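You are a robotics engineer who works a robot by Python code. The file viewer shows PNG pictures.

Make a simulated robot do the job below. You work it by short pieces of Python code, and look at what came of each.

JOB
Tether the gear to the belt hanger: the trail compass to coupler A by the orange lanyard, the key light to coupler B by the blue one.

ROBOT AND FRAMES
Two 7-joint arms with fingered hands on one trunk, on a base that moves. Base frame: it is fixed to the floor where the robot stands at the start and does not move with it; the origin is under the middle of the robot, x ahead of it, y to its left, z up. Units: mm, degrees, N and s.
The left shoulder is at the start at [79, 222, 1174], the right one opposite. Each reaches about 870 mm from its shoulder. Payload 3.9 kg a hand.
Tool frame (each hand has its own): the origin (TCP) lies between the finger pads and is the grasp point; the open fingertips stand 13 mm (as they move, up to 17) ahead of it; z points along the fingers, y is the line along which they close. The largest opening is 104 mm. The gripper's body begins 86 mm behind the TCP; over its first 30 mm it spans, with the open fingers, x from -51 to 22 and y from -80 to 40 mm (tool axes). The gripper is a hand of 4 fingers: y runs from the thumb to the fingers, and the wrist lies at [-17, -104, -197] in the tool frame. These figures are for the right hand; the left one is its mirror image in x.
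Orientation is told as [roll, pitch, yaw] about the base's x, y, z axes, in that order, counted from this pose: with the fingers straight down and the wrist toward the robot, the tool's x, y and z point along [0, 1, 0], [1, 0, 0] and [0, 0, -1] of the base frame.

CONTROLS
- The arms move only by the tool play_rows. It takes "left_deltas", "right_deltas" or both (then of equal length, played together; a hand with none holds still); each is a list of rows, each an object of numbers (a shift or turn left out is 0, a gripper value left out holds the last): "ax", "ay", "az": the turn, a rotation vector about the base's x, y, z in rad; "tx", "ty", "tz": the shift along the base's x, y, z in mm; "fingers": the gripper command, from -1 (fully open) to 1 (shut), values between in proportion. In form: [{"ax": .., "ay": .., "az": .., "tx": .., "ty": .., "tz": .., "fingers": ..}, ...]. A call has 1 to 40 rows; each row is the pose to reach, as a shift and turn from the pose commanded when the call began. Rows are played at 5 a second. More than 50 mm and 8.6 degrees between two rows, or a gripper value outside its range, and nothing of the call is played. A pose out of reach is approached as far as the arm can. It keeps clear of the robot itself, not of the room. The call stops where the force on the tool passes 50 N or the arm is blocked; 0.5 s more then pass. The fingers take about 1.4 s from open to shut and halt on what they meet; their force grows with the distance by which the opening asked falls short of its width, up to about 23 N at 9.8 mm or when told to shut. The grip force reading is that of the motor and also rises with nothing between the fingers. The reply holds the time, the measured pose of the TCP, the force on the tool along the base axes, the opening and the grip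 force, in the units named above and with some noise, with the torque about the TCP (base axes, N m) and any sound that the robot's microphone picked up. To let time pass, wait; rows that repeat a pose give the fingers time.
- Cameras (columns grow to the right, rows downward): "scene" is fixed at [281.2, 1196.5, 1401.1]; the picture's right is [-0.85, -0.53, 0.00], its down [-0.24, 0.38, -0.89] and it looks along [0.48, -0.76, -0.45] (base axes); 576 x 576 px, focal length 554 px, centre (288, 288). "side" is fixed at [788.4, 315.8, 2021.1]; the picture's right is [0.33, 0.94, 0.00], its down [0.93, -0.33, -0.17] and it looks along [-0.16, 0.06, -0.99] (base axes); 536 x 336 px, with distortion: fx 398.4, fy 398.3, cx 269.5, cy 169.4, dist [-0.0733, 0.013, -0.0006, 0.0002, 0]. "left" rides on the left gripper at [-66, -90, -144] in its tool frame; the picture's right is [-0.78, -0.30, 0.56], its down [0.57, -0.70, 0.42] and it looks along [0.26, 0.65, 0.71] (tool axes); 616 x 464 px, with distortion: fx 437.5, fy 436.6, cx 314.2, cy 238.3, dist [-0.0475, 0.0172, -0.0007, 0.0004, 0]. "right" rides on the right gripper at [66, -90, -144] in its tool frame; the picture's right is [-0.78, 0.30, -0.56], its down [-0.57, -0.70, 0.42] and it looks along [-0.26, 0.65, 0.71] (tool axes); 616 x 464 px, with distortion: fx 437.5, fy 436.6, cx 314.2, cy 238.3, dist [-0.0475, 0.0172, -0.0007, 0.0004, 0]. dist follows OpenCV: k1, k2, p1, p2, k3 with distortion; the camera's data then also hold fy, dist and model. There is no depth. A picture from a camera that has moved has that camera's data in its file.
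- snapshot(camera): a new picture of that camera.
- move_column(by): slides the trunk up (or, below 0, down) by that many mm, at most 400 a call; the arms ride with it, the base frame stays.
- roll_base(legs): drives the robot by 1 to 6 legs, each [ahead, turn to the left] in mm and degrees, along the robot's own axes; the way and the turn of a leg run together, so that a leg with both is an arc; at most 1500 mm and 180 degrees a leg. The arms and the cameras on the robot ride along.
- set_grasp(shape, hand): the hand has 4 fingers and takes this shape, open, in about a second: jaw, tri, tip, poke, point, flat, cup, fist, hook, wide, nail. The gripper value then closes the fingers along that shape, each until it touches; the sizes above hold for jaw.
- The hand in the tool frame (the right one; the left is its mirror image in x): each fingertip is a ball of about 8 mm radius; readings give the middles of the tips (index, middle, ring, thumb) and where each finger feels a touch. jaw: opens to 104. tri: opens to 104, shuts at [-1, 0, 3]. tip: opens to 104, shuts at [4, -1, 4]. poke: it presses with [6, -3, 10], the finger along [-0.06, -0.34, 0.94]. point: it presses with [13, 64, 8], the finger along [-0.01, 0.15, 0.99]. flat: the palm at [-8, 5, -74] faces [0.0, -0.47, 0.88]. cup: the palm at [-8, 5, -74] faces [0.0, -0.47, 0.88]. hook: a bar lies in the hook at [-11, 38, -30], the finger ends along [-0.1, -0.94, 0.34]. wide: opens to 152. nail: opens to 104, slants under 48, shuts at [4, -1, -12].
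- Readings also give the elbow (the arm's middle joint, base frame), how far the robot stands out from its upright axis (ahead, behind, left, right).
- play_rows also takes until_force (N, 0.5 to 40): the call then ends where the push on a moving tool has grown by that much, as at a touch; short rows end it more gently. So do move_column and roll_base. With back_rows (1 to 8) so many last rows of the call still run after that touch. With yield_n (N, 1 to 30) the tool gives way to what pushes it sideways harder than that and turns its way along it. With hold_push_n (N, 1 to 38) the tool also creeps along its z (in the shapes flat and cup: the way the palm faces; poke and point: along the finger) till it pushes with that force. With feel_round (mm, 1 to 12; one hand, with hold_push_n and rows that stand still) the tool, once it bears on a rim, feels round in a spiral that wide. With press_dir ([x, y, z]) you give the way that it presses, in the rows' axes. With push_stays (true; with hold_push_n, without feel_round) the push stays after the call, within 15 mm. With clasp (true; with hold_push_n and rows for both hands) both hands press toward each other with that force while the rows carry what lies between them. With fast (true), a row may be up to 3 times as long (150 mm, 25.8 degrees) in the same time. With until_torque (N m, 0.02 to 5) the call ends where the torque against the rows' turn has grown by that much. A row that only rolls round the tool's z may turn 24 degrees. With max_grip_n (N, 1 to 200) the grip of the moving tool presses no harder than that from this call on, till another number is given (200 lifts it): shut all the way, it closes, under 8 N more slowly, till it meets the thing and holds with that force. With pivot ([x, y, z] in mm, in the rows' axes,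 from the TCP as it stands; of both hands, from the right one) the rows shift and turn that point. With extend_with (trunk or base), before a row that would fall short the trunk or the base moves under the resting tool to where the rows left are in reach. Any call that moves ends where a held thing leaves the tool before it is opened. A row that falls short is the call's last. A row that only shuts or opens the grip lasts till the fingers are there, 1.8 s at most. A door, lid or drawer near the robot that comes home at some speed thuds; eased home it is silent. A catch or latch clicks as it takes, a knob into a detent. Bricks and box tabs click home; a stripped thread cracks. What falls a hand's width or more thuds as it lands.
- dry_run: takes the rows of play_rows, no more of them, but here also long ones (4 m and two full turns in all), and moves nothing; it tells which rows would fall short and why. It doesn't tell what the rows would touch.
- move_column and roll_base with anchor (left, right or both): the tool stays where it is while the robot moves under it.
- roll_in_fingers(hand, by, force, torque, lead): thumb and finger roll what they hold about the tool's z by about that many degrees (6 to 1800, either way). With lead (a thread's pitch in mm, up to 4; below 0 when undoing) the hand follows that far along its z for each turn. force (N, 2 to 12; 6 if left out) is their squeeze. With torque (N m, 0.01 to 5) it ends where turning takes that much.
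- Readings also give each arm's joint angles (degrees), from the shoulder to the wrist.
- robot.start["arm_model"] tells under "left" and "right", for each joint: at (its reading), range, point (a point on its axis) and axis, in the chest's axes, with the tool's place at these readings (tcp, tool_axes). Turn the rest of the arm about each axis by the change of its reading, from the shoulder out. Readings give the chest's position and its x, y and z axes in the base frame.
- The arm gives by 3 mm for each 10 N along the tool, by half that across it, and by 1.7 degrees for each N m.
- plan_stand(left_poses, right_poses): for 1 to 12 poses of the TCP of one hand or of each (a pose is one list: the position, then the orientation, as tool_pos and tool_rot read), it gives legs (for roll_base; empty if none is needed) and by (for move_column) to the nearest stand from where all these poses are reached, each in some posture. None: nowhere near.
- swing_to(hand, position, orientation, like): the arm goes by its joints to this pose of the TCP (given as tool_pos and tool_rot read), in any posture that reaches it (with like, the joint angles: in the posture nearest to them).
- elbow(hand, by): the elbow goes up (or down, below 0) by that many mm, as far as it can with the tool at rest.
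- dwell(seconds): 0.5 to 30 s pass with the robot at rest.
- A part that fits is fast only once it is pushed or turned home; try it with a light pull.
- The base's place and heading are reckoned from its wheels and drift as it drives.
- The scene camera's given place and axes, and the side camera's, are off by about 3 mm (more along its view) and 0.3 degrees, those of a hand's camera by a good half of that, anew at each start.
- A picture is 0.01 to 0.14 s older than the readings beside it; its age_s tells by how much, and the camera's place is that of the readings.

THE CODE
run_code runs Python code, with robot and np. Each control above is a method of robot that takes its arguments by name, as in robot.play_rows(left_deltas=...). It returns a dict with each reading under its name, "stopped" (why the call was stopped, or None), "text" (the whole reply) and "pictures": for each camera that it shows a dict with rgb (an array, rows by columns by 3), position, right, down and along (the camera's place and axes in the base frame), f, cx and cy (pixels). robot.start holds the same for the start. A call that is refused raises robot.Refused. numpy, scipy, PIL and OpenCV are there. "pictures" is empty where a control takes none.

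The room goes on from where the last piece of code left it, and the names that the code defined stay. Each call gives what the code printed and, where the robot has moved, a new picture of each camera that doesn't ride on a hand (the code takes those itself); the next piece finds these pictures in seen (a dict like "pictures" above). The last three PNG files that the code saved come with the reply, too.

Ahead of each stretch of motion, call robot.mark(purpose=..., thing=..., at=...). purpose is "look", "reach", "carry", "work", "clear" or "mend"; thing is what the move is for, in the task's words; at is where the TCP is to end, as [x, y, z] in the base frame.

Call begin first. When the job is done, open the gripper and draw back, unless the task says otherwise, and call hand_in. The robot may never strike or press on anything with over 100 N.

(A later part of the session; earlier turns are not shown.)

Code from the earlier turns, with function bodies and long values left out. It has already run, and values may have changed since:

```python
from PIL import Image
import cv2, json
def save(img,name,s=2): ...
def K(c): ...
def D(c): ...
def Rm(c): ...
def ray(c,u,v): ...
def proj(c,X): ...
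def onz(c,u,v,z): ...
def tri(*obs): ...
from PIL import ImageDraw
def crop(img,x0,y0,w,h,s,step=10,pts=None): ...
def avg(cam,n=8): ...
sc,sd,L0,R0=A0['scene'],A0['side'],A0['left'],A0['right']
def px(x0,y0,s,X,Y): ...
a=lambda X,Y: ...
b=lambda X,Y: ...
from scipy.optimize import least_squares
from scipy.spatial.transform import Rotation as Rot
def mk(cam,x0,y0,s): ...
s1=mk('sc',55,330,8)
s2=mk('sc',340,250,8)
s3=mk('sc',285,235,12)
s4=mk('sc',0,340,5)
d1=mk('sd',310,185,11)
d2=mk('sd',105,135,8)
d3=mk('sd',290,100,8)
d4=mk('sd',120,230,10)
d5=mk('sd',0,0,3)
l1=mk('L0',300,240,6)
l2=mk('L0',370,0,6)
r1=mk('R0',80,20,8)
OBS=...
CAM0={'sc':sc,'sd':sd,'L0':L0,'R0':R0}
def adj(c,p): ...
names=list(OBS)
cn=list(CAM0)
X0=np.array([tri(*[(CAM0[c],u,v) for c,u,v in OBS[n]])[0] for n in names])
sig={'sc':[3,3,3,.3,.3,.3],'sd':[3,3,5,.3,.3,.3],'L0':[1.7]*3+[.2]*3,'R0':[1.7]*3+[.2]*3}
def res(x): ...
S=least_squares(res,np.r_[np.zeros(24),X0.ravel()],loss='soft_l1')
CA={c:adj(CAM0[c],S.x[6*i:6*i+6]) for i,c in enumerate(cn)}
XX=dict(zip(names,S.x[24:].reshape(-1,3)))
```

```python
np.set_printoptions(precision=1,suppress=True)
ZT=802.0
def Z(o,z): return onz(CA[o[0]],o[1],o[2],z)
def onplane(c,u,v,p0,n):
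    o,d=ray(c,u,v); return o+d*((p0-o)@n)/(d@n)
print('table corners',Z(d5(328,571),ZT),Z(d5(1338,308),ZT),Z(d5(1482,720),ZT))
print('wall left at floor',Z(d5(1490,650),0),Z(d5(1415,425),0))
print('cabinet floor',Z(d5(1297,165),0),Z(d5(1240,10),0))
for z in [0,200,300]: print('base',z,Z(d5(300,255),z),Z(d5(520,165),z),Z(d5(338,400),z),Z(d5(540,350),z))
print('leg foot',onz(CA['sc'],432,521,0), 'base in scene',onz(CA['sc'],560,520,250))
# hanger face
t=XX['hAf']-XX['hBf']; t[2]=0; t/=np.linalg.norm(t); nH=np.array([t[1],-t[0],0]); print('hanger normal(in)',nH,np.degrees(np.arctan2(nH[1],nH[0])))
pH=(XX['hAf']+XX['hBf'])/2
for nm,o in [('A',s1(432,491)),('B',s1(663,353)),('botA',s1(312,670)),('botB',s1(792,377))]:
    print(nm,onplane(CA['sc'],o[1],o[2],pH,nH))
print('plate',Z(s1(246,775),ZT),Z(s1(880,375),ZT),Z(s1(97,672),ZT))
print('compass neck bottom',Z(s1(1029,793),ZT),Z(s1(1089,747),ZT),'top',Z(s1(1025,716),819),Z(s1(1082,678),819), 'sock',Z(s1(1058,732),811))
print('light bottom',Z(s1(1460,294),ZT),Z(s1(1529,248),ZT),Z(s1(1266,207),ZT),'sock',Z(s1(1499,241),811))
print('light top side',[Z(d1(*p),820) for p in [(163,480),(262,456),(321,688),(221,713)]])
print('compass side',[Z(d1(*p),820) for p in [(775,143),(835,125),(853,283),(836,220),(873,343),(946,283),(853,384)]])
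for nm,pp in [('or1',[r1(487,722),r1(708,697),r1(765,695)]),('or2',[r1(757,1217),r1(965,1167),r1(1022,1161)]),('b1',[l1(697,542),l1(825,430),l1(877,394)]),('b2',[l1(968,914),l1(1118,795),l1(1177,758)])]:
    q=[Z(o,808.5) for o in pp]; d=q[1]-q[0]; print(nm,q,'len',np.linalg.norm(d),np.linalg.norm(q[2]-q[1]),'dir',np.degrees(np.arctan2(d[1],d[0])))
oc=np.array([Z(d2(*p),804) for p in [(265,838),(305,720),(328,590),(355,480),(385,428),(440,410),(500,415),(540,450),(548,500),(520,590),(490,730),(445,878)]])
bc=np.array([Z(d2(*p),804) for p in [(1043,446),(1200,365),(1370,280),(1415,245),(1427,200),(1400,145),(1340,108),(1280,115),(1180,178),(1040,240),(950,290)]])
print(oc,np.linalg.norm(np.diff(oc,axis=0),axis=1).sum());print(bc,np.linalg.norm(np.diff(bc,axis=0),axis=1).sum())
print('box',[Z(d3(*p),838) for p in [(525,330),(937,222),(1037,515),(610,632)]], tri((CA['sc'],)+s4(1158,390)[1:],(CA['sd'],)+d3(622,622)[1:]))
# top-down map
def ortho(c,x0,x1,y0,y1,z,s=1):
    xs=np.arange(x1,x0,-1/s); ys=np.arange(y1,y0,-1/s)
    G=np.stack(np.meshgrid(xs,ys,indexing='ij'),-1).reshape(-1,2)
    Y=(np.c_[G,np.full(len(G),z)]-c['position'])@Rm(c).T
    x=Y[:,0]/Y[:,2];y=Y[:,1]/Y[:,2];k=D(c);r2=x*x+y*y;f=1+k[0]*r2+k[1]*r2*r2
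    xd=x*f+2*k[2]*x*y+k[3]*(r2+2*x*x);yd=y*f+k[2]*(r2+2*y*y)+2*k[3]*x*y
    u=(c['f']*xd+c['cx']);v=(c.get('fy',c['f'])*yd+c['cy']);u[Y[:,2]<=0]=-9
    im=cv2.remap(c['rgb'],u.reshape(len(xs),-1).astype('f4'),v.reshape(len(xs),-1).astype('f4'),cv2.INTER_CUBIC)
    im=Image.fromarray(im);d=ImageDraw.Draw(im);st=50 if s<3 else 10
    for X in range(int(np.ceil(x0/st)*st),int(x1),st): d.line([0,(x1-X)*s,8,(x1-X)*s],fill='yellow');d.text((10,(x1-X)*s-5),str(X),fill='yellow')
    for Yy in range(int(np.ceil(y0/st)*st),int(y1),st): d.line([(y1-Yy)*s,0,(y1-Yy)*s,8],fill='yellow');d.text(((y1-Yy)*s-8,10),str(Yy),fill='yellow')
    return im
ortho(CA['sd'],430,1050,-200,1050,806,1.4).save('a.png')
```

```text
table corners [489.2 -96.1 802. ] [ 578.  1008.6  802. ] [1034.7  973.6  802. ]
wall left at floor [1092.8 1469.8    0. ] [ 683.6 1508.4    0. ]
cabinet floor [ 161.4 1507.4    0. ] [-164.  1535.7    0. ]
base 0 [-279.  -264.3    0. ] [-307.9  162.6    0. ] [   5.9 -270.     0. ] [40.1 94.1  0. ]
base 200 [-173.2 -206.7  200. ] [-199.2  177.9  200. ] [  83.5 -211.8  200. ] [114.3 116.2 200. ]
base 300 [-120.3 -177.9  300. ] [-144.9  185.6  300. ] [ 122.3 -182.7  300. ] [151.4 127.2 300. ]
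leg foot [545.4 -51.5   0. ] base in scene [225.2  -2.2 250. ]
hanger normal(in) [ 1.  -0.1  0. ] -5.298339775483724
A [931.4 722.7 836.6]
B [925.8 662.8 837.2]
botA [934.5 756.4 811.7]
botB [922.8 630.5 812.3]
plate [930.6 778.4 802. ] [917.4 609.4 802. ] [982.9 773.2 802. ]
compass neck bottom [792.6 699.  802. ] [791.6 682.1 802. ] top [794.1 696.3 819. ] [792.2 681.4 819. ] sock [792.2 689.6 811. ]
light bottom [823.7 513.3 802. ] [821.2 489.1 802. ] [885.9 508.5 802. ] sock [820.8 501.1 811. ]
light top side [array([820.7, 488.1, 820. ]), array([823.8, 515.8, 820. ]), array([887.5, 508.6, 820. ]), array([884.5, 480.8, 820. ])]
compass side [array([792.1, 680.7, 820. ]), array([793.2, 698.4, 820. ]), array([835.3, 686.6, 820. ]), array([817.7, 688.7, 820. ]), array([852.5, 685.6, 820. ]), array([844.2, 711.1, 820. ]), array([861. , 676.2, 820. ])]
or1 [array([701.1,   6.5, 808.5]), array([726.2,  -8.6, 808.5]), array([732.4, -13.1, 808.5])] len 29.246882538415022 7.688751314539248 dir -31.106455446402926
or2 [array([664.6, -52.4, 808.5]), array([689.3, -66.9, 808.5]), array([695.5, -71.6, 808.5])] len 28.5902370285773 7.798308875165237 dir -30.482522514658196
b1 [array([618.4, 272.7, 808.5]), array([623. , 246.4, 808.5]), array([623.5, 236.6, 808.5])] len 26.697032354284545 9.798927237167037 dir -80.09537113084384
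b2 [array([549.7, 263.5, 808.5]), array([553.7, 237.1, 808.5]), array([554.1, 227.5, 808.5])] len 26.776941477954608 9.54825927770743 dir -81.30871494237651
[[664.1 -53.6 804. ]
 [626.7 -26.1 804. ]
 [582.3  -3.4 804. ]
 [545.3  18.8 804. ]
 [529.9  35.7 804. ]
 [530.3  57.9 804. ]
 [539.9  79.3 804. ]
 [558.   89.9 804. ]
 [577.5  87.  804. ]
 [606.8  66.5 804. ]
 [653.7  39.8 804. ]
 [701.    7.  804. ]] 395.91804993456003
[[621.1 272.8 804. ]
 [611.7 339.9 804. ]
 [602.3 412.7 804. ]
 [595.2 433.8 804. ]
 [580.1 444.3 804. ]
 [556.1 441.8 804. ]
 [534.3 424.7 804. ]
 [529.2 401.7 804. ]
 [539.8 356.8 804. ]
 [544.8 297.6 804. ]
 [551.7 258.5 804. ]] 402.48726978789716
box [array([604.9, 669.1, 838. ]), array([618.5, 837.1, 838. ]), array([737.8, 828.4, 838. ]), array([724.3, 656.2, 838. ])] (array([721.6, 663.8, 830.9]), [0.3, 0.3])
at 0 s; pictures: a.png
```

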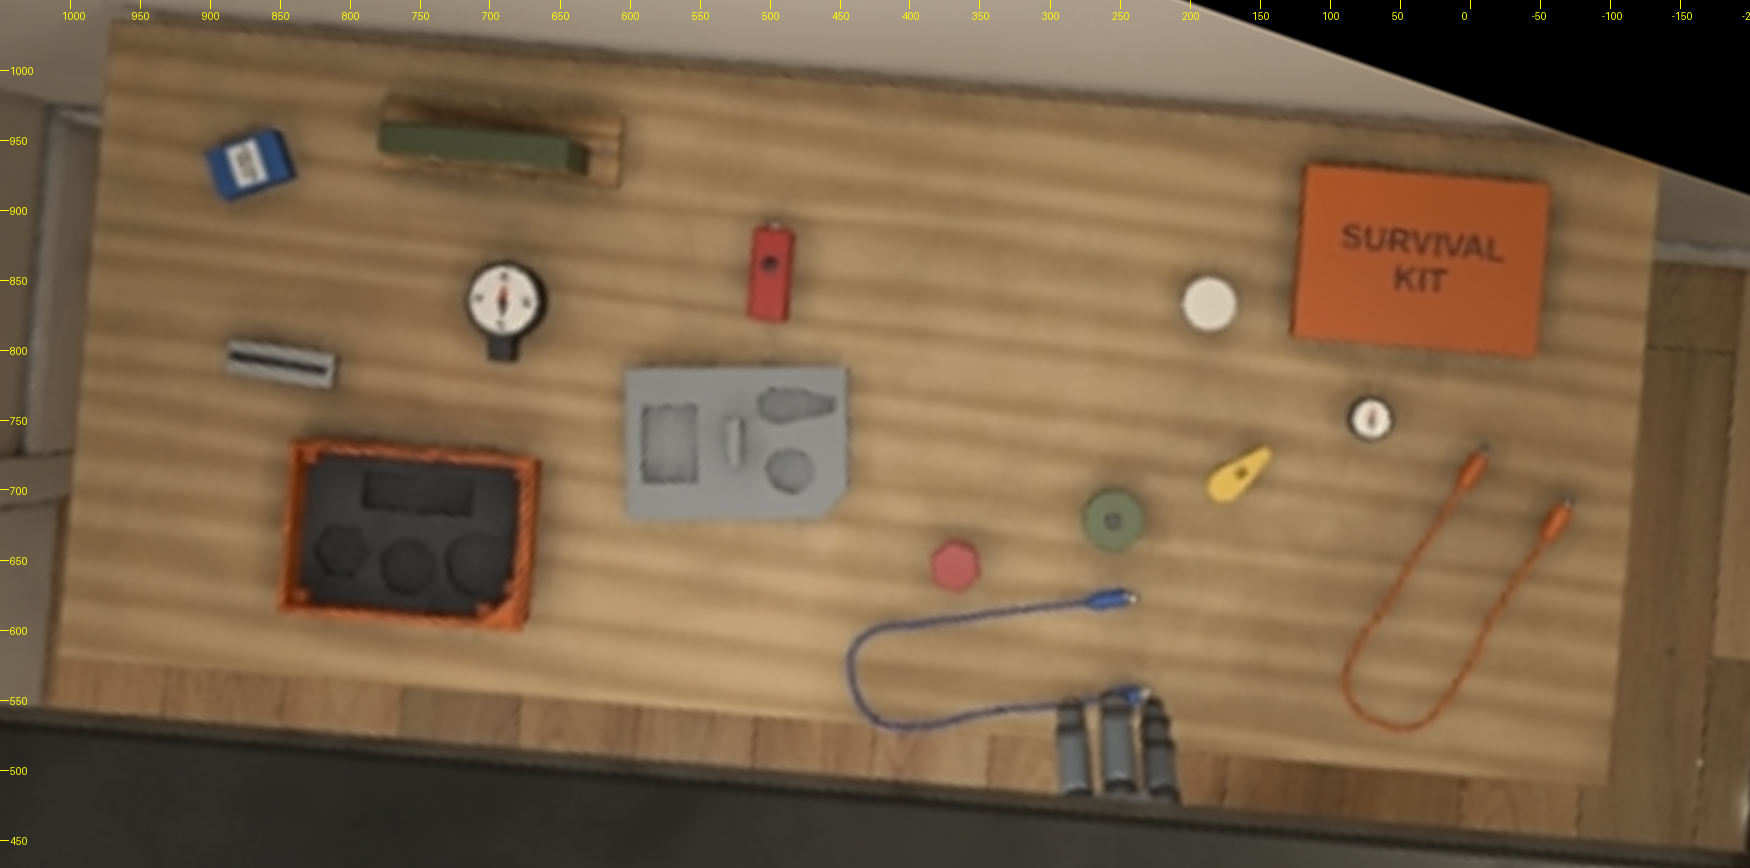

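```python
AM=robot.start['arm_model']
R00=np.array([[0,1,0],[1,0,0],[0,0,-1.]]).T
def rv(v): return Rot.from_rotvec(v).as_matrix()
def Rz(a): return rv([0,0,np.radians(a)])
def rpy2R(r): return Rot.from_euler('xyz',r,degrees=True).as_matrix()@R00
def R2rpy(R): return Rot.from_matrix(R@R00.T).as_euler('xyz',degrees=True)
def rod(a,t):
    Kx=np.array([[0,-a[2],a[1]],[a[2],0,-a[0]],[-a[1],a[0],0]]); return np.eye(3)+np.sin(t)*Kx+(1-np.cos(t))*Kx@Kx
MD={h:dict(at=np.array(AM[h]['at']),rng=np.array(AM[h]['range']),pt=np.array(AM[h]['point']),ax=np.array(AM[h]['axis'])/np.linalg.norm(AM[h]['axis'],axis=1)[:,None],tcp=np.array(AM[h]['tcp']),R=np.array(AM[h]['tool_axes']).T) for h in AM}
def fk(h,q,full=False):
    m=MD[h];R=np.eye(3);t=np.zeros(3);pts=[];axs=[]
    for i in range(7):
        pts.append(R@m['pt'][i]+t);axs.append(R@m['ax'][i])
        Ri=rod(m['ax'][i],np.radians(q[i]-m['at'][i])); t=R@(m['pt'][i]-Ri@m['pt'][i])+t; R=R@Ri
    if full: return R@m['tcp']+t,R@m['R'],np.array(pts),np.array(axs)
    return R@m['tcp']+t,R@m['R']
def ik(h,p,R,q0=None,it=80):
    m=MD[h];q=np.array(m['at'] if q0 is None else q0,float);lo,hi=m['rng'].T;mid=(lo+hi)/2;half=(hi-lo)/2
    for k in range(it):
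        pp,RR,pts,axs=fk(h,q,True)
        e=np.r_[(p-pp)/300,Rot.from_matrix(R@RR.T).as_rotvec()]
        J=np.r_[np.cross(axs,pp-pts).T/300,axs.T]
        Jp=J.T@np.linalg.inv(J@J.T+1e-3*np.eye(6))
        u=(q-mid)/half; g=-0.5*u**5*(k<it-10)
        dq=Jp@e+(np.eye(7)-np.linalg.pinv(J)@J)@g
        n=np.abs(dq).max(); dq*=min(1,0.25/max(n,1e-9))
        q=np.clip(q+np.degrees(dq),lo,hi)
    pp,RR,pts,axs=fk(h,q,True)
    return q,np.linalg.norm(p-pp),np.degrees(np.linalg.norm(Rot.from_matrix(R@RR.T).as_rotvec())),np.minimum(q-lo,hi-q).min(),pts
def Rplug(head,lean):   # right hand: plug points along head (deg), hand leans back by lean
    return Rz(head+90)@R00@rv([0,-np.radians(lean),0])
def Rhold(head,lean=0): # left hand: gear's socket axis (inward) along head; index side toward the socket
    return Rz(head-90)@R00@rv([0,np.radians(lean),0])
print(Rplug(0,30),R2rpy(Rplug(0,30)));print(Rhold(0,20))
def toch(st,p,R):
    X,Y,hd,zc=st;Rb=Rz(hd);return Rb.T@(np.array(p)-[X,Y,zc]),Rb.T@R
def test(st,poses,verbose=False):
    w=99
    for nm,h,p,R in poses:
        pc,Rc=toch(st,p,R);q,ep,er,mg,pts=ik(h,pc,Rc,it=50)
        if ep>2 or er>1: mg=-ep-er
        w=min(w,mg)
        if verbose: print(nm,q.round(0),round(mg,1),'elbow',(Rz(st[2])@pts[3]+[st[0],st[1],st[3]]).round(0))
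    return w
ln=25
poses=[('or1','right',[714,-1,810],Rplug(-31,ln)),('b1','right',[621,258,810],Rplug(-80,ln)),('b2','right',[552,249,810],Rplug(-81,ln)),('free','right',[780,330,810],Rplug(-90,ln)),
('comp','right',[770,690,860],Rplug(-4,ln)),('A','right',[915,724,837],Rplug(-5,ln)),('B','right',[910,664,837],Rplug(-5,ln)),('kl','right',[800,502,860],Rplug(-5,ln)),
('Lc','left',[835,687,812],Rhold(-4)),('Lk','left',[855,498,812],Rhold(-6))]
import time
for st in [(300,600,0,1173),(300,600,0,1300),(300,500,0,1300),(330,560,-10,1300),(280,520,10,1300),(250,550,-5,1250)]:
    print(st);test(st,poses,True)
```

```text
[[-0.9  0.   0.5]
 [ 0.   1.  -0. ]
 [-0.5  0.  -0.9]] [-30.   0.  90.]
[[ 0.9  0.   0.3]
 [ 0.  -1.   0. ]
 [ 0.3  0.  -0.9]]
(300, 600, 0, 1173)
or1 [-18.  49.  31.  92.  87. -72. -94.] 42.7 elbow [ 315.  150. 1000.]
b1 [-48.  31. -12. 144. -14. -56.  10.] 0.0 elbow [163. 257. 997.]
b2 [-66.  37.  -9. 144. -23. -43.  22.] -25.0 elbow [ 113.  250. 1080.]
free [ -7.  16. -22. 120. -22. -80.  15.] 24.2 elbow [359. 307. 891.]
comp [ 33.  28. -59. 119.  28. -64. -14.] 25.2 elbow [552. 282. 962.]
A [ 52.  18. -60.  84.  44. -50. -24.] 41.3 elbow [ 622.  349. 1014.]
B [ 44.  25. -53.  93.  45. -54. -31.] 47.6 elbow [597. 307. 994.]
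kl [ 13.  45. -31. 128.  49. -63. -40.] 15.5 elbow [458. 186. 971.]
Lc [ 41.  46. -47.  98.  88. -68. -51.] 46.4 elbow [ 570.  991. 1034.]
Lk [ 57.  20. -58.  77.  81. -63. -42.] 42.8 elbow [ 638.  852. 1038.]
(300, 600, 0, 1300)
or1 [  -9.   42.   23.   73.   84.  -66. -110.] 49.2 elbow [ 352.  173. 1093.]
b1 [-40.  45. -25. 119. -31. -43.  43.] 24.5 elbow [ 211.  194. 1133.]
b2 [-51.  55. -26. 121. -45. -40.  63.] 15.5 elbow [ 188.  170. 1192.]
free [ -7.  25. -31. 101. -24. -64.  36.] 42.9 elbow [ 357.  268. 1031.]
comp [ 22.  22. -62. 103.  19. -49. -22.] 41.4 elbow [ 500.  301. 1049.]
A [ 47.  11. -67.  64.  43. -34. -30.] 33.5 elbow [ 602.  382. 1113.]
B [ 39.  18. -59.  75.  43. -38. -38.] 40.8 elbow [ 577.  336. 1092.]
kl [  7.  39. -39. 113.  43. -49. -50.] 30.8 elbow [ 431.  211. 1069.]
Lc [ 33.  32. -46.  79.  80. -64. -65.] 51.0 elbow [ 555.  942. 1104.]
Lk [ 52.   7. -59.  52.  82. -55. -60.] 30.1 elbow [ 616.  796. 1132.]
(300, 500, 0, 1300)
or1 [-20.  37.  16.  96.  76. -57. -95.] 46.0 elbow [ 297.  100. 1080.]
b1 [-23.  50. -50. 121. -36. -63.  57.] 23.0 elbow [ 281.   73. 1111.]
b2 [-23.  63. -62. 125. -44. -67.  74.] 19.1 elbow [ 288.   36. 1157.]
free [ -1.  17. -41.  96. -31. -72.  42.] 39.9 elbow [ 386.  212. 1017.]
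comp [ 37.  11. -74.  87.  16. -46.  -6.] 33.7 elbow [ 558.  271. 1073.]
A [ 63. -10. -83.  35.  61. -23. -26.] 13.3 elbow [ 608.  399. 1162.]
B [ 52.   5. -72.  58.  43. -31. -24.] 28.2 elbow [ 610.  315. 1126.]
kl [ 16.  30. -51. 107.  30. -49. -36.] 36.7 elbow [ 474.  158. 1055.]
Lc [ 30.  40. -39.  78.  86. -69. -76.] 46.2 elbow [ 535.  880. 1114.]
Lk [ 43.  21. -52.  67.  79. -61. -63.] 43.5 elbow [ 594.  774. 1111.]
(330, 560, -10, 1300)
or1 [  -7.   43.    8.   84.   82.  -60. -102.] 54.9 elbow [ 319.  132. 1089.]
b1 [-23.  53. -46. 121. -34. -52.  50.] 23.4 elbow [ 236.  133. 1121.]
b2 [-24.  68. -57. 124. -44. -55.  71.] 19.9 elbow [ 241.   89. 1183.]
free [ -0.  20. -45.  98. -28. -68.  37.] 43.0 elbow [ 366.  246. 1021.]
comp [ 32.  11. -76.  94.  18. -48. -15.] 34.2 elbow [ 524.  286. 1059.]
A [ 59.  -7. -83.  49.  52. -27. -26.] 16.4 elbow [ 610.  388. 1145.]
B [ 50.   5. -75.  65.  45. -33. -30.] 27.9 elbow [ 596.  324. 1118.]
kl [ 17.  31. -53. 109.  37. -50. -45.] 34.6 elbow [ 446.  189. 1058.]
Lc [ 13.  48. -33.  96.  81. -63. -64.] 47.6 elbow [ 559.  948. 1106.]
Lk [ 32.  29. -49.  83.  70. -57. -49.] 51.6 elbow [ 634.  836. 1091.]
(280, 520, 10, 1300)
or1 [ -23.   30.   33.   91.   76.  -64. -102.] 42.9 elbow [ 321.  144. 1071.]
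b1 [-31.  59. -43. 123. -35. -62.  70.] 21.5 elbow [ 322.   66. 1158.]
b2 [-26.  73. -61. 126. -42. -69.  89.] 18.1 elbow [ 357.   38. 1204.]
free [ -9.  21. -30. 101. -30. -70.  42.] 42.9 elbow [ 381.  221. 1024.]
comp [ 26.  20. -62.  96.  14. -49. -11.] 43.0 elbow [ 545.  276. 1055.]
A [ 50.   9. -66.  56.  40. -31. -22.] 32.3 elbow [ 621.  369. 1122.]
B [ 40.  17. -57.  70.  37. -37. -28.] 40.2 elbow [ 602.  312. 1095.]
kl [  6.  37. -39. 113.  32. -48. -38.] 31.3 elbow [ 466.  166. 1061.]
Lc [ 46.  22. -47.  57.  86. -70. -81.] 44.7 elbow [ 532.  850. 1127.]
Lk [ 66. -11. -53.  15.  93. -61. -87.] -7.2 elbow [ 577.  668. 1184.]
(250, 550, -5, 1250)
or1 [ -3.  46.   9.  85.  80. -61. -93.] 53.7 elbow [ 295.  109. 1052.]
b1 [-23.  39. -33. 125. -22. -60.  29.] 19.4 elbow [ 193.  164. 1029.]
b2 [-29.  59. -41. 131. -30. -59.  51.] 12.9 elbow [ 178.  100. 1103.]
free [  9.  18. -38.  96. -21. -74.  33.] 41.1 elbow [366. 246. 977.]
comp [ 44.  14. -70.  90.  30. -48. -16.] 36.9 elbow [ 519.  288. 1052.]
A [ 74. -16. -77.  21.  90. -28. -57.] -2.5 elbow [ 553.  460. 1155.]
B [ 61.   4. -70.  52.  63. -34. -41.] 27.2 elbow [ 568.  353. 1115.]
kl [ 27.  31. -47. 104.  45. -53. -44.] 39.6 elbow [ 445.  189. 1032.]
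Lc [ 34.  42. -38.  78.  88. -70. -68.] 45.1 elbow [ 536.  910. 1084.]
Lk [ 50.  19. -49.  60.  81. -64. -60.] 42.4 elbow [ 591.  782. 1090.]
at 0 s; pictures: none, as the robot has not moved
```

```python
robot.mark(purpose='reach',thing='orange lanyard',at=[714,-1,812])
r=robot.set_grasp(shape='tip',hand='right')
print(r['text'])
c=avg('right',3); s=avg('scene',4)
save(c['rgb'],'a.png',2)
crop(s['rgb'],400,140,130,120,8).save('b.png')
```

```text
time: 0.9
left_tool_pos: [531.3, 256.0, 1047.1]
left_tool_rot: [0.0, -0.1, 0.0]
left_wrist_force: [-0.1, -0.3, -0.1]
left_moment: [0.0, 0.01, 0.01]
left_finger_gap: 103.6
left_grasp_force: 0.1
left_shape: jaw
left_fingertips: [[-12.4, 59.0, 3.0], [11.1, 60.4, 3.4], [34.5, 60.6, -0.3], [0.1, -59.9, 0.6]]
left_joint angles: [26.1, 33.8, -2.9, 129.2, 31.4, -110.8, 30.0]
left_elbow: [225.1, 367.5, 974.4]
right_tool_pos: [493.3, -149.0, 993.5]
right_tool_rot: [-0.1, 0.0, 0.0]
right_wrist_force: [0.4, 0.0, 0.2]
right_moment: [0.04, 0.0, 0.03]
right_finger_gap: 98.1
right_grasp_force: 0.0
right_shape: tip
right_fingertips: [[12.4, 58.1, 3.3], [-11.1, -3.9, -41.4], [-29.8, -7.1, -51.2], [0.3, -59.8, 1.0]]
right_joint angles: [19.2, 4.2, -17.4, 131.7, -4.5, -113.5, 21.0]
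right_elbow: [194.9, -227.8, 908.7]
trunk travel left (down, up): [-625.0, 315.0]
robot x, y, heading: [1.7, 3.0, 0.0]
stands out: [609.0, 235.0, 444.0, 295.0]
chest position: [0.1, 0.2, 1173.0]
chest axes: [[1.0, 0.0, -0.0001], [0.0, 1.0, -0.0001], [0.0001, 0.0001, 1.0]]
at 1 s; pictures: scene, side, a.png, b.png
```

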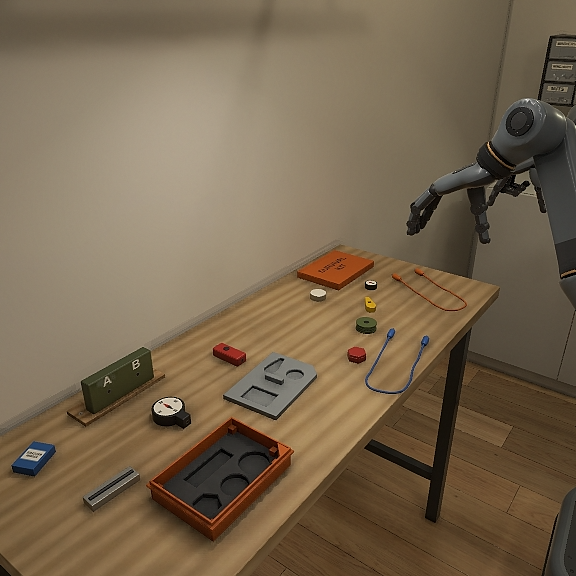

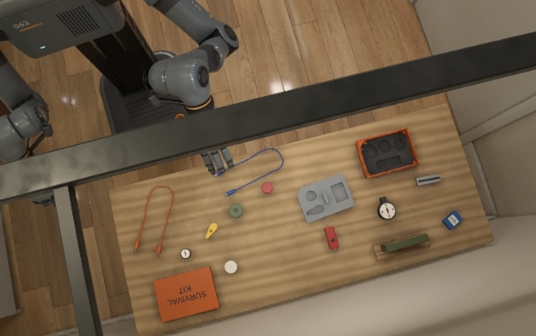

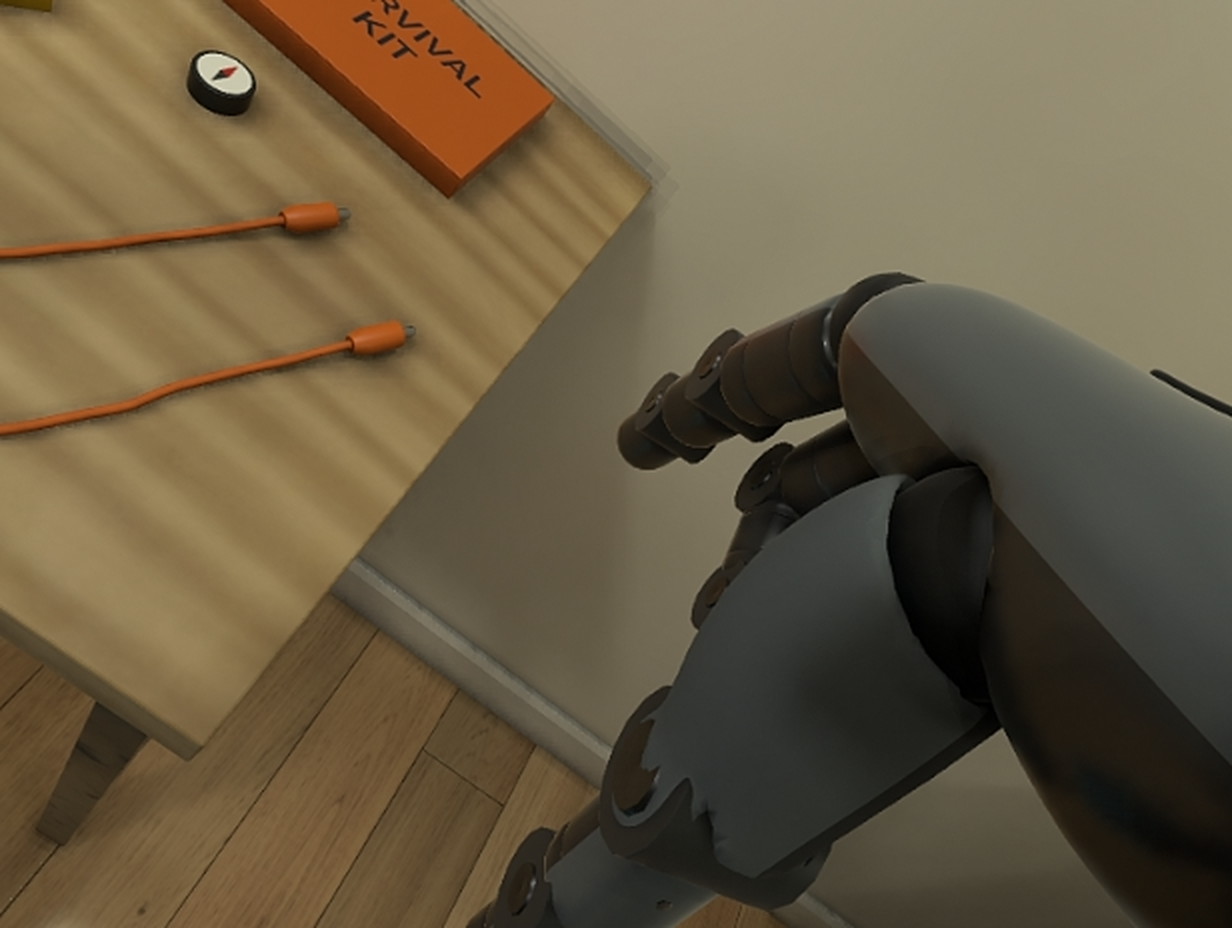

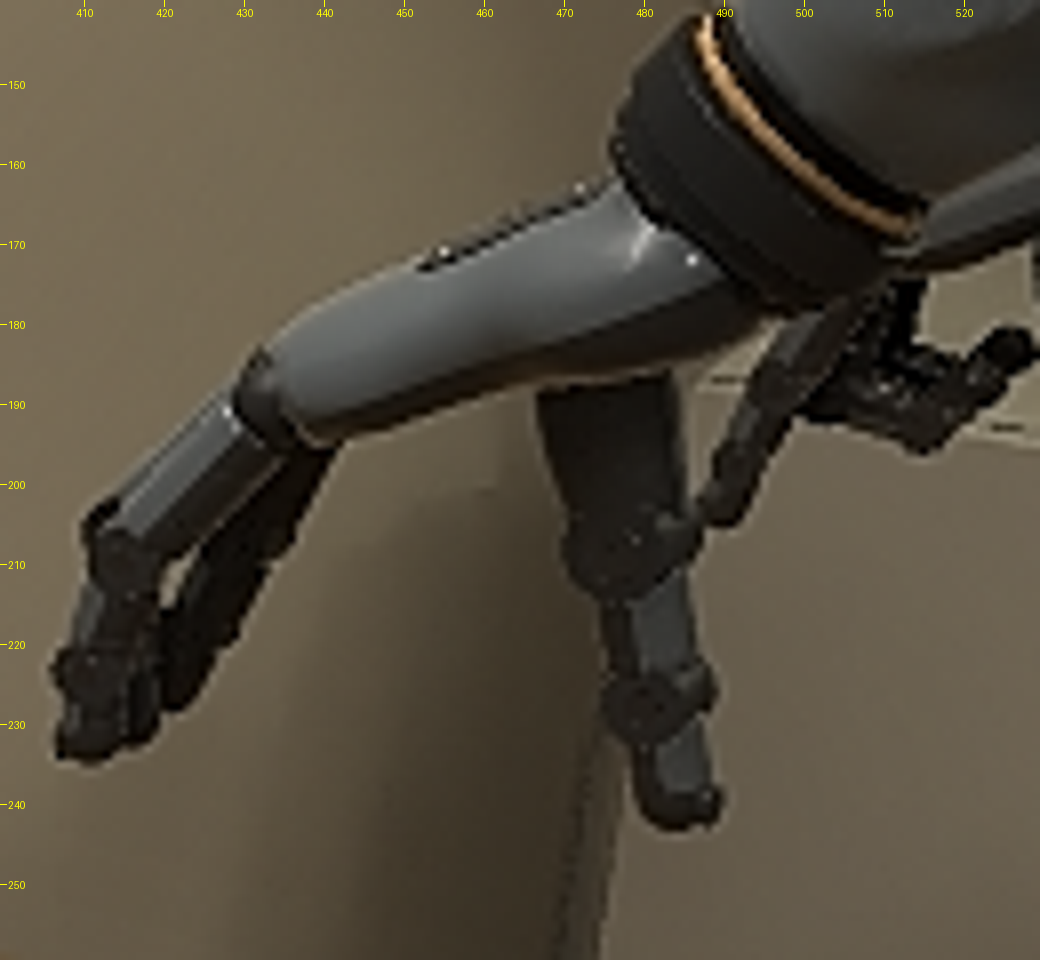

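```python
def show(r,hs=('left','right')):
    print('t',r['time'],'stopped',r['stopped'],'base',r['robot x, y, heading'],'chest',r['chest position'])
    for h in hs: print(h,r[h+'_tool_pos'],r[h+'_tool_rot'],'F',r[h+'_wrist_force'],'M',r[h+'_moment'],'gap',r[h+'_finger_gap'],'g',r[h+'_grasp_force'],'\n   tips',r[h+'_fingertips'],'q',r[h+'_joint angles'])
    ex=[l for l in r['text'].split('\n') if not any(l.startswith(k) for k in ['time','left_tool','right_tool','left_wrist_force:','right_wrist_force:','left_moment:','right_moment:','left_finger_gap','right_finger_gap','left_grasp','right_grasp','left_shape','right_shape','left_fingertips','right_fingertips','left_joint','right_joint','left_elbow','right_elbow','trunk travel','robot x','stands out','chest'])]
    if ex: print('  >>',' | '.join(ex))
robot.mark(purpose='reach',thing='orange lanyard',at=[795,420,993])
r=robot.roll_base(legs=[[110,80],[378,0],[223,-80]])
show(r)
L1=avg('left',4);R1=avg('right',4)
save(L1['rgb'],'a.png',2.5);save(R1['rgb'],'b.png',2.5)
print({k:v for k,v in L1.items() if k!='rgb'})
```

```text
t 10.6 stopped None base [303.9, 567.9, -0.2] chest [308.5, 569.4, 1172.0]
left [838.6, 824.1, 1049.0] [0.0, -0.1, 0.0] F [0.5, 0.7, -1.5] M [0.05, -0.02, 0.02] gap 103.6 g 0.1 
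   tips [[-12.4, 59.0, 3.0], [11.1, 60.4, 3.4], [34.5, 60.6, -0.3], [0.1, -59.9, 0.6]] q [26.1, 33.8, -2.9, 129.3, 31.4, -110.9, 30.0]
right [801.2, 419.5, 993.6] [-0.1, 0.0, 0.0] F [-0.5, -0.1, -0.3] M [-0.03, 0.0, -0.01] gap 98.0 g 0.0 
   tips [[12.4, 58.1, 3.3], [-11.4, -4.2, -46.0], [-30.5, -6.3, -53.8], [0.3, -59.8, 1.0]] q [19.3, 4.2, -17.4, 131.7, -4.5, -113.5, 21.0]
{'position': array([ 748.9,  760.1, 1191.6]), 'right': array([-0.3, -0.8, -0.6]), 'down': array([-0.7,  0.6, -0.4]), 'along': array([ 0.6,  0.3, -0.7]), 'f': 437.5, 'cx': 314.2, 'cy': 238.3, 'fy': 436.6, 'dist': array([-0.,  0., -0.,  0.,  0.]), 'model': 'radial', 'age_s': 0.137}
at 11 s; pictures: scene, side, a.png, b.png
```

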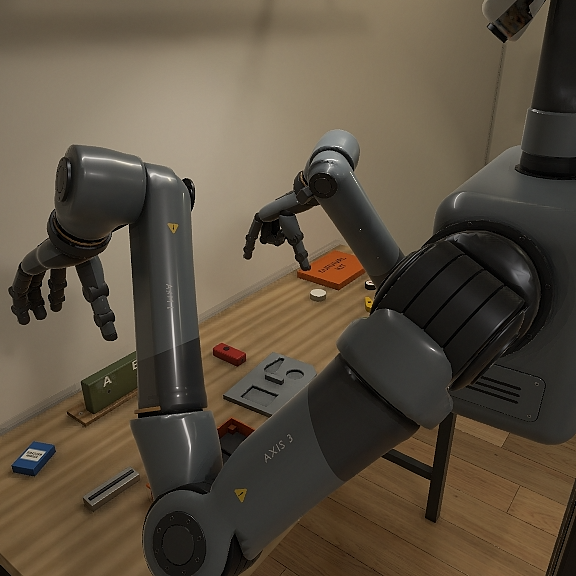

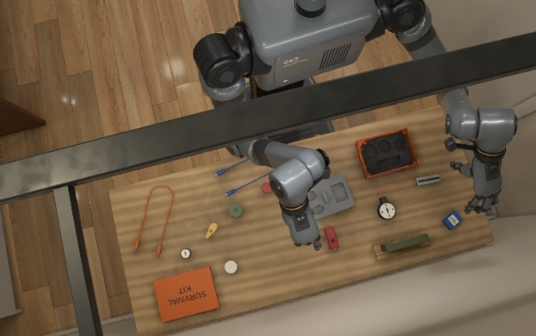

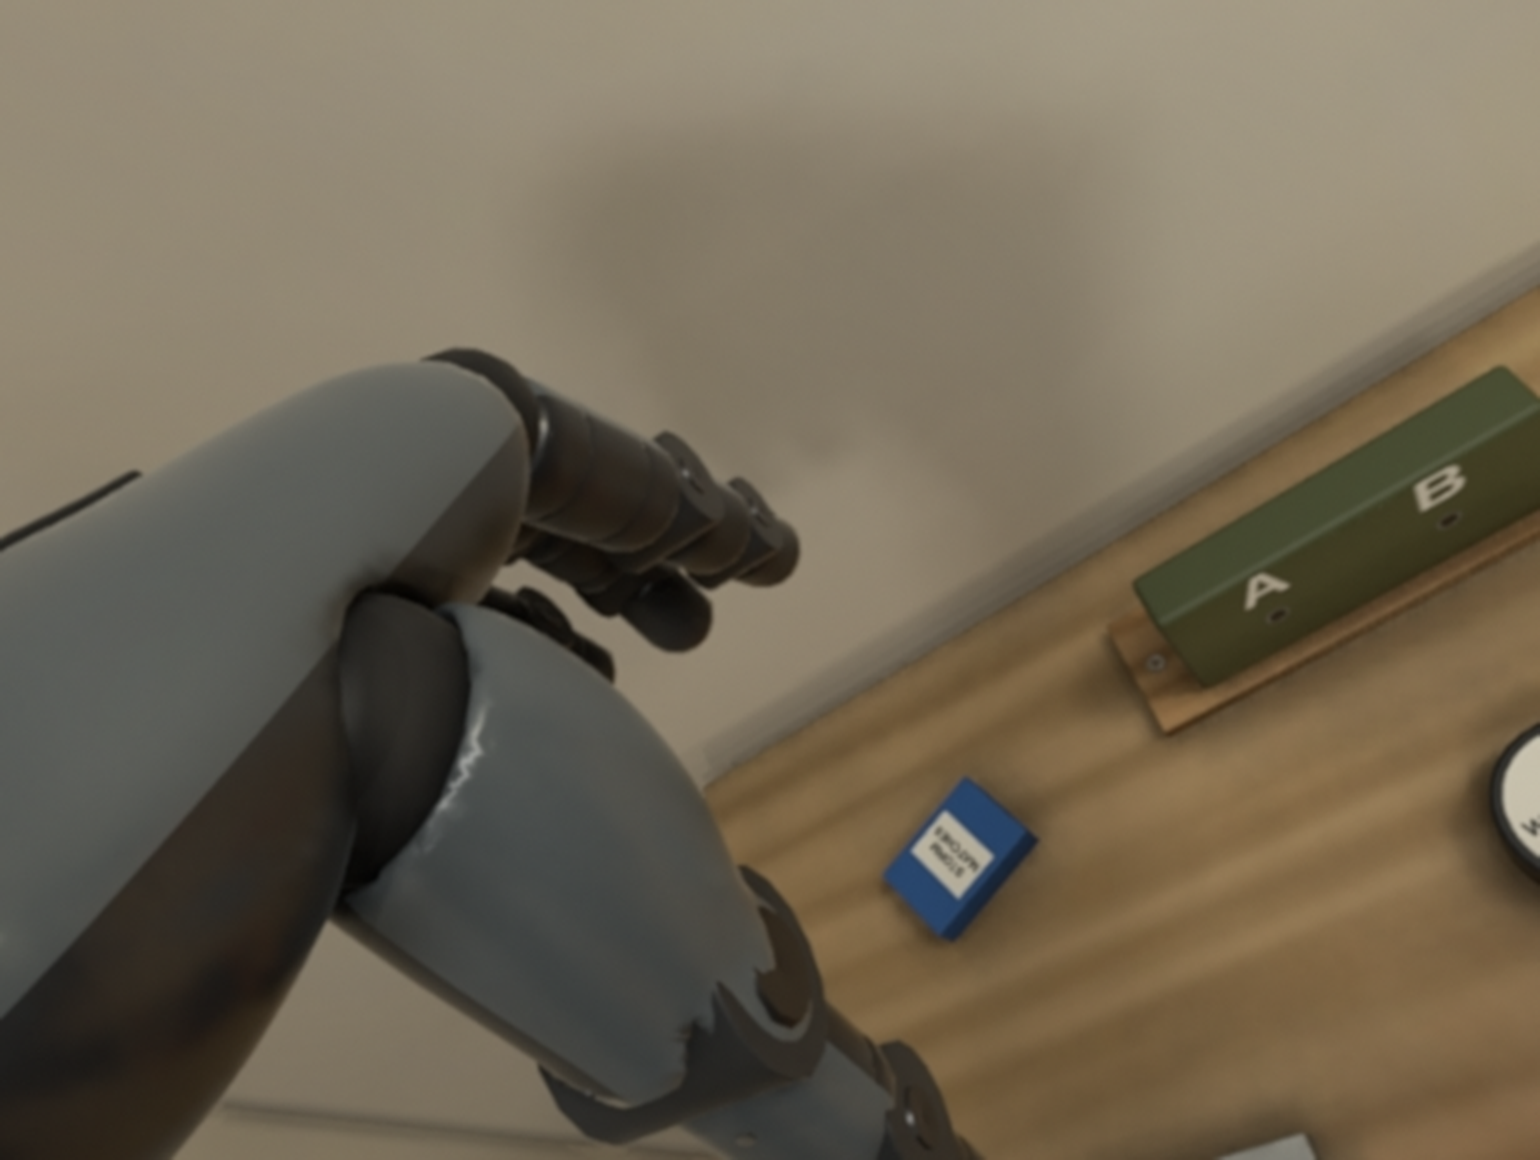

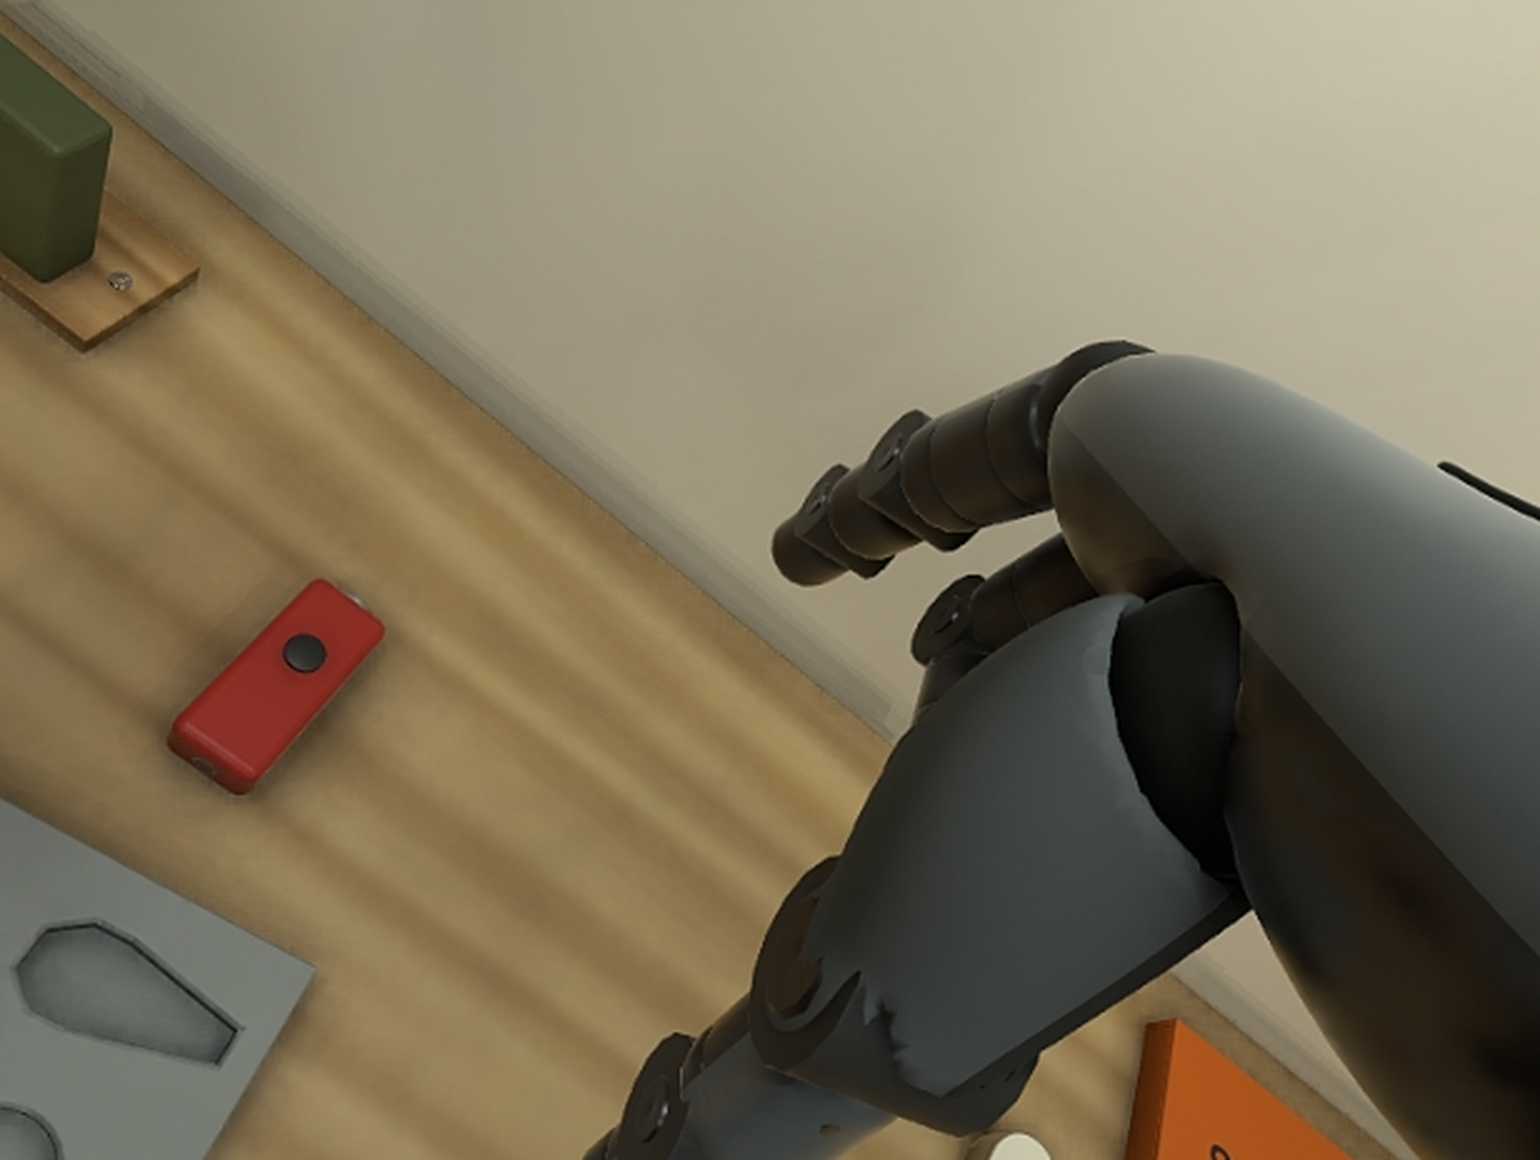

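```python
for i in range(4):
    r=robot.snapshot(camera='left'); c=r['pictures']['left']
    print(r['left_tool_pos'],r['left_tool_rot'],r['right_tool_pos'],r['right_tool_rot'],c['position'],r['chest position'],r['robot x, y, heading'])
XX['A']=np.array([931.4,722.7,836.6]);XX['B']=np.array([925.8,662.8,837.2])
pl=proj(L1,[XX[k] for k in ['A','B','hAf','hAb','hBb','label']]); pr=proj(R1,[XX[k] for k in ['button','hBf','hBb','trayBR','lidBL','candle']])
crop(L1['rgb'],340,130,276,260,5,pts=pl).save('a.png')
crop(R1['rgb'],0,20,200,200,7,pts=pr).save('b.png')
crop(R1['rgb'],0,220,200,200,7,pts=pr).save('c.png')
```

```text
Traceback (most recent call last):
  File "code11", line 4, in <module>
    print(r['left_tool_pos'],r['left_tool_rot'],r['right_tool_pos'],r['right_tool_rot'],c['position'],r['chest position'],r['robot x, y, heading'])
          ~^^^^^^^^^^^^^^^^^
KeyError: 'left_tool_pos'
at 11 s; pictures: none, as the robot has not moved
```

```python
for i in range(4):
    r=robot.snapshot(camera='left'); c=r['pictures']['left']
    print(c['position'],c['along']*1000)
print(r.keys(),r['text'])
XX['A']=np.array([931.4,722.7,836.6]);XX['B']=np.array([925.8,662.8,837.2])
pl=proj(L1,[XX[k] for k in ['A','B','hAf','hAb','hBb','label']]); pr=proj(R1,[XX[k] for k in ['button','hBf','hBb','trayBR','lidBL','candle']])
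crop(L1['rgb'],340,130,276,260,5,pts=pl).save('a.png')
crop(R1['rgb'],0,20,200,200,7,pts=pr).save('b.png')
crop(R1['rgb'],0,220,200,200,7,pts=pr).save('c.png')
print(R1['position'])
```

```text
[ 748.9  760.1 1191.6] [ 649.   265.1 -713.1]
[ 748.9  760.1 1191.6] [ 649.   265.1 -713.1]
[ 748.9  760.1 1191.6] [ 649.   265.1 -713.1]
[ 748.9  760.1 1191.6] [ 649.   265.1 -713.1]
dict_keys(['stopped', 'text', 'taken', 'pictures']) taken
[ 710.7  486.1 1137.6]
at 11 s; pictures: a.png, b.png, c.png
```

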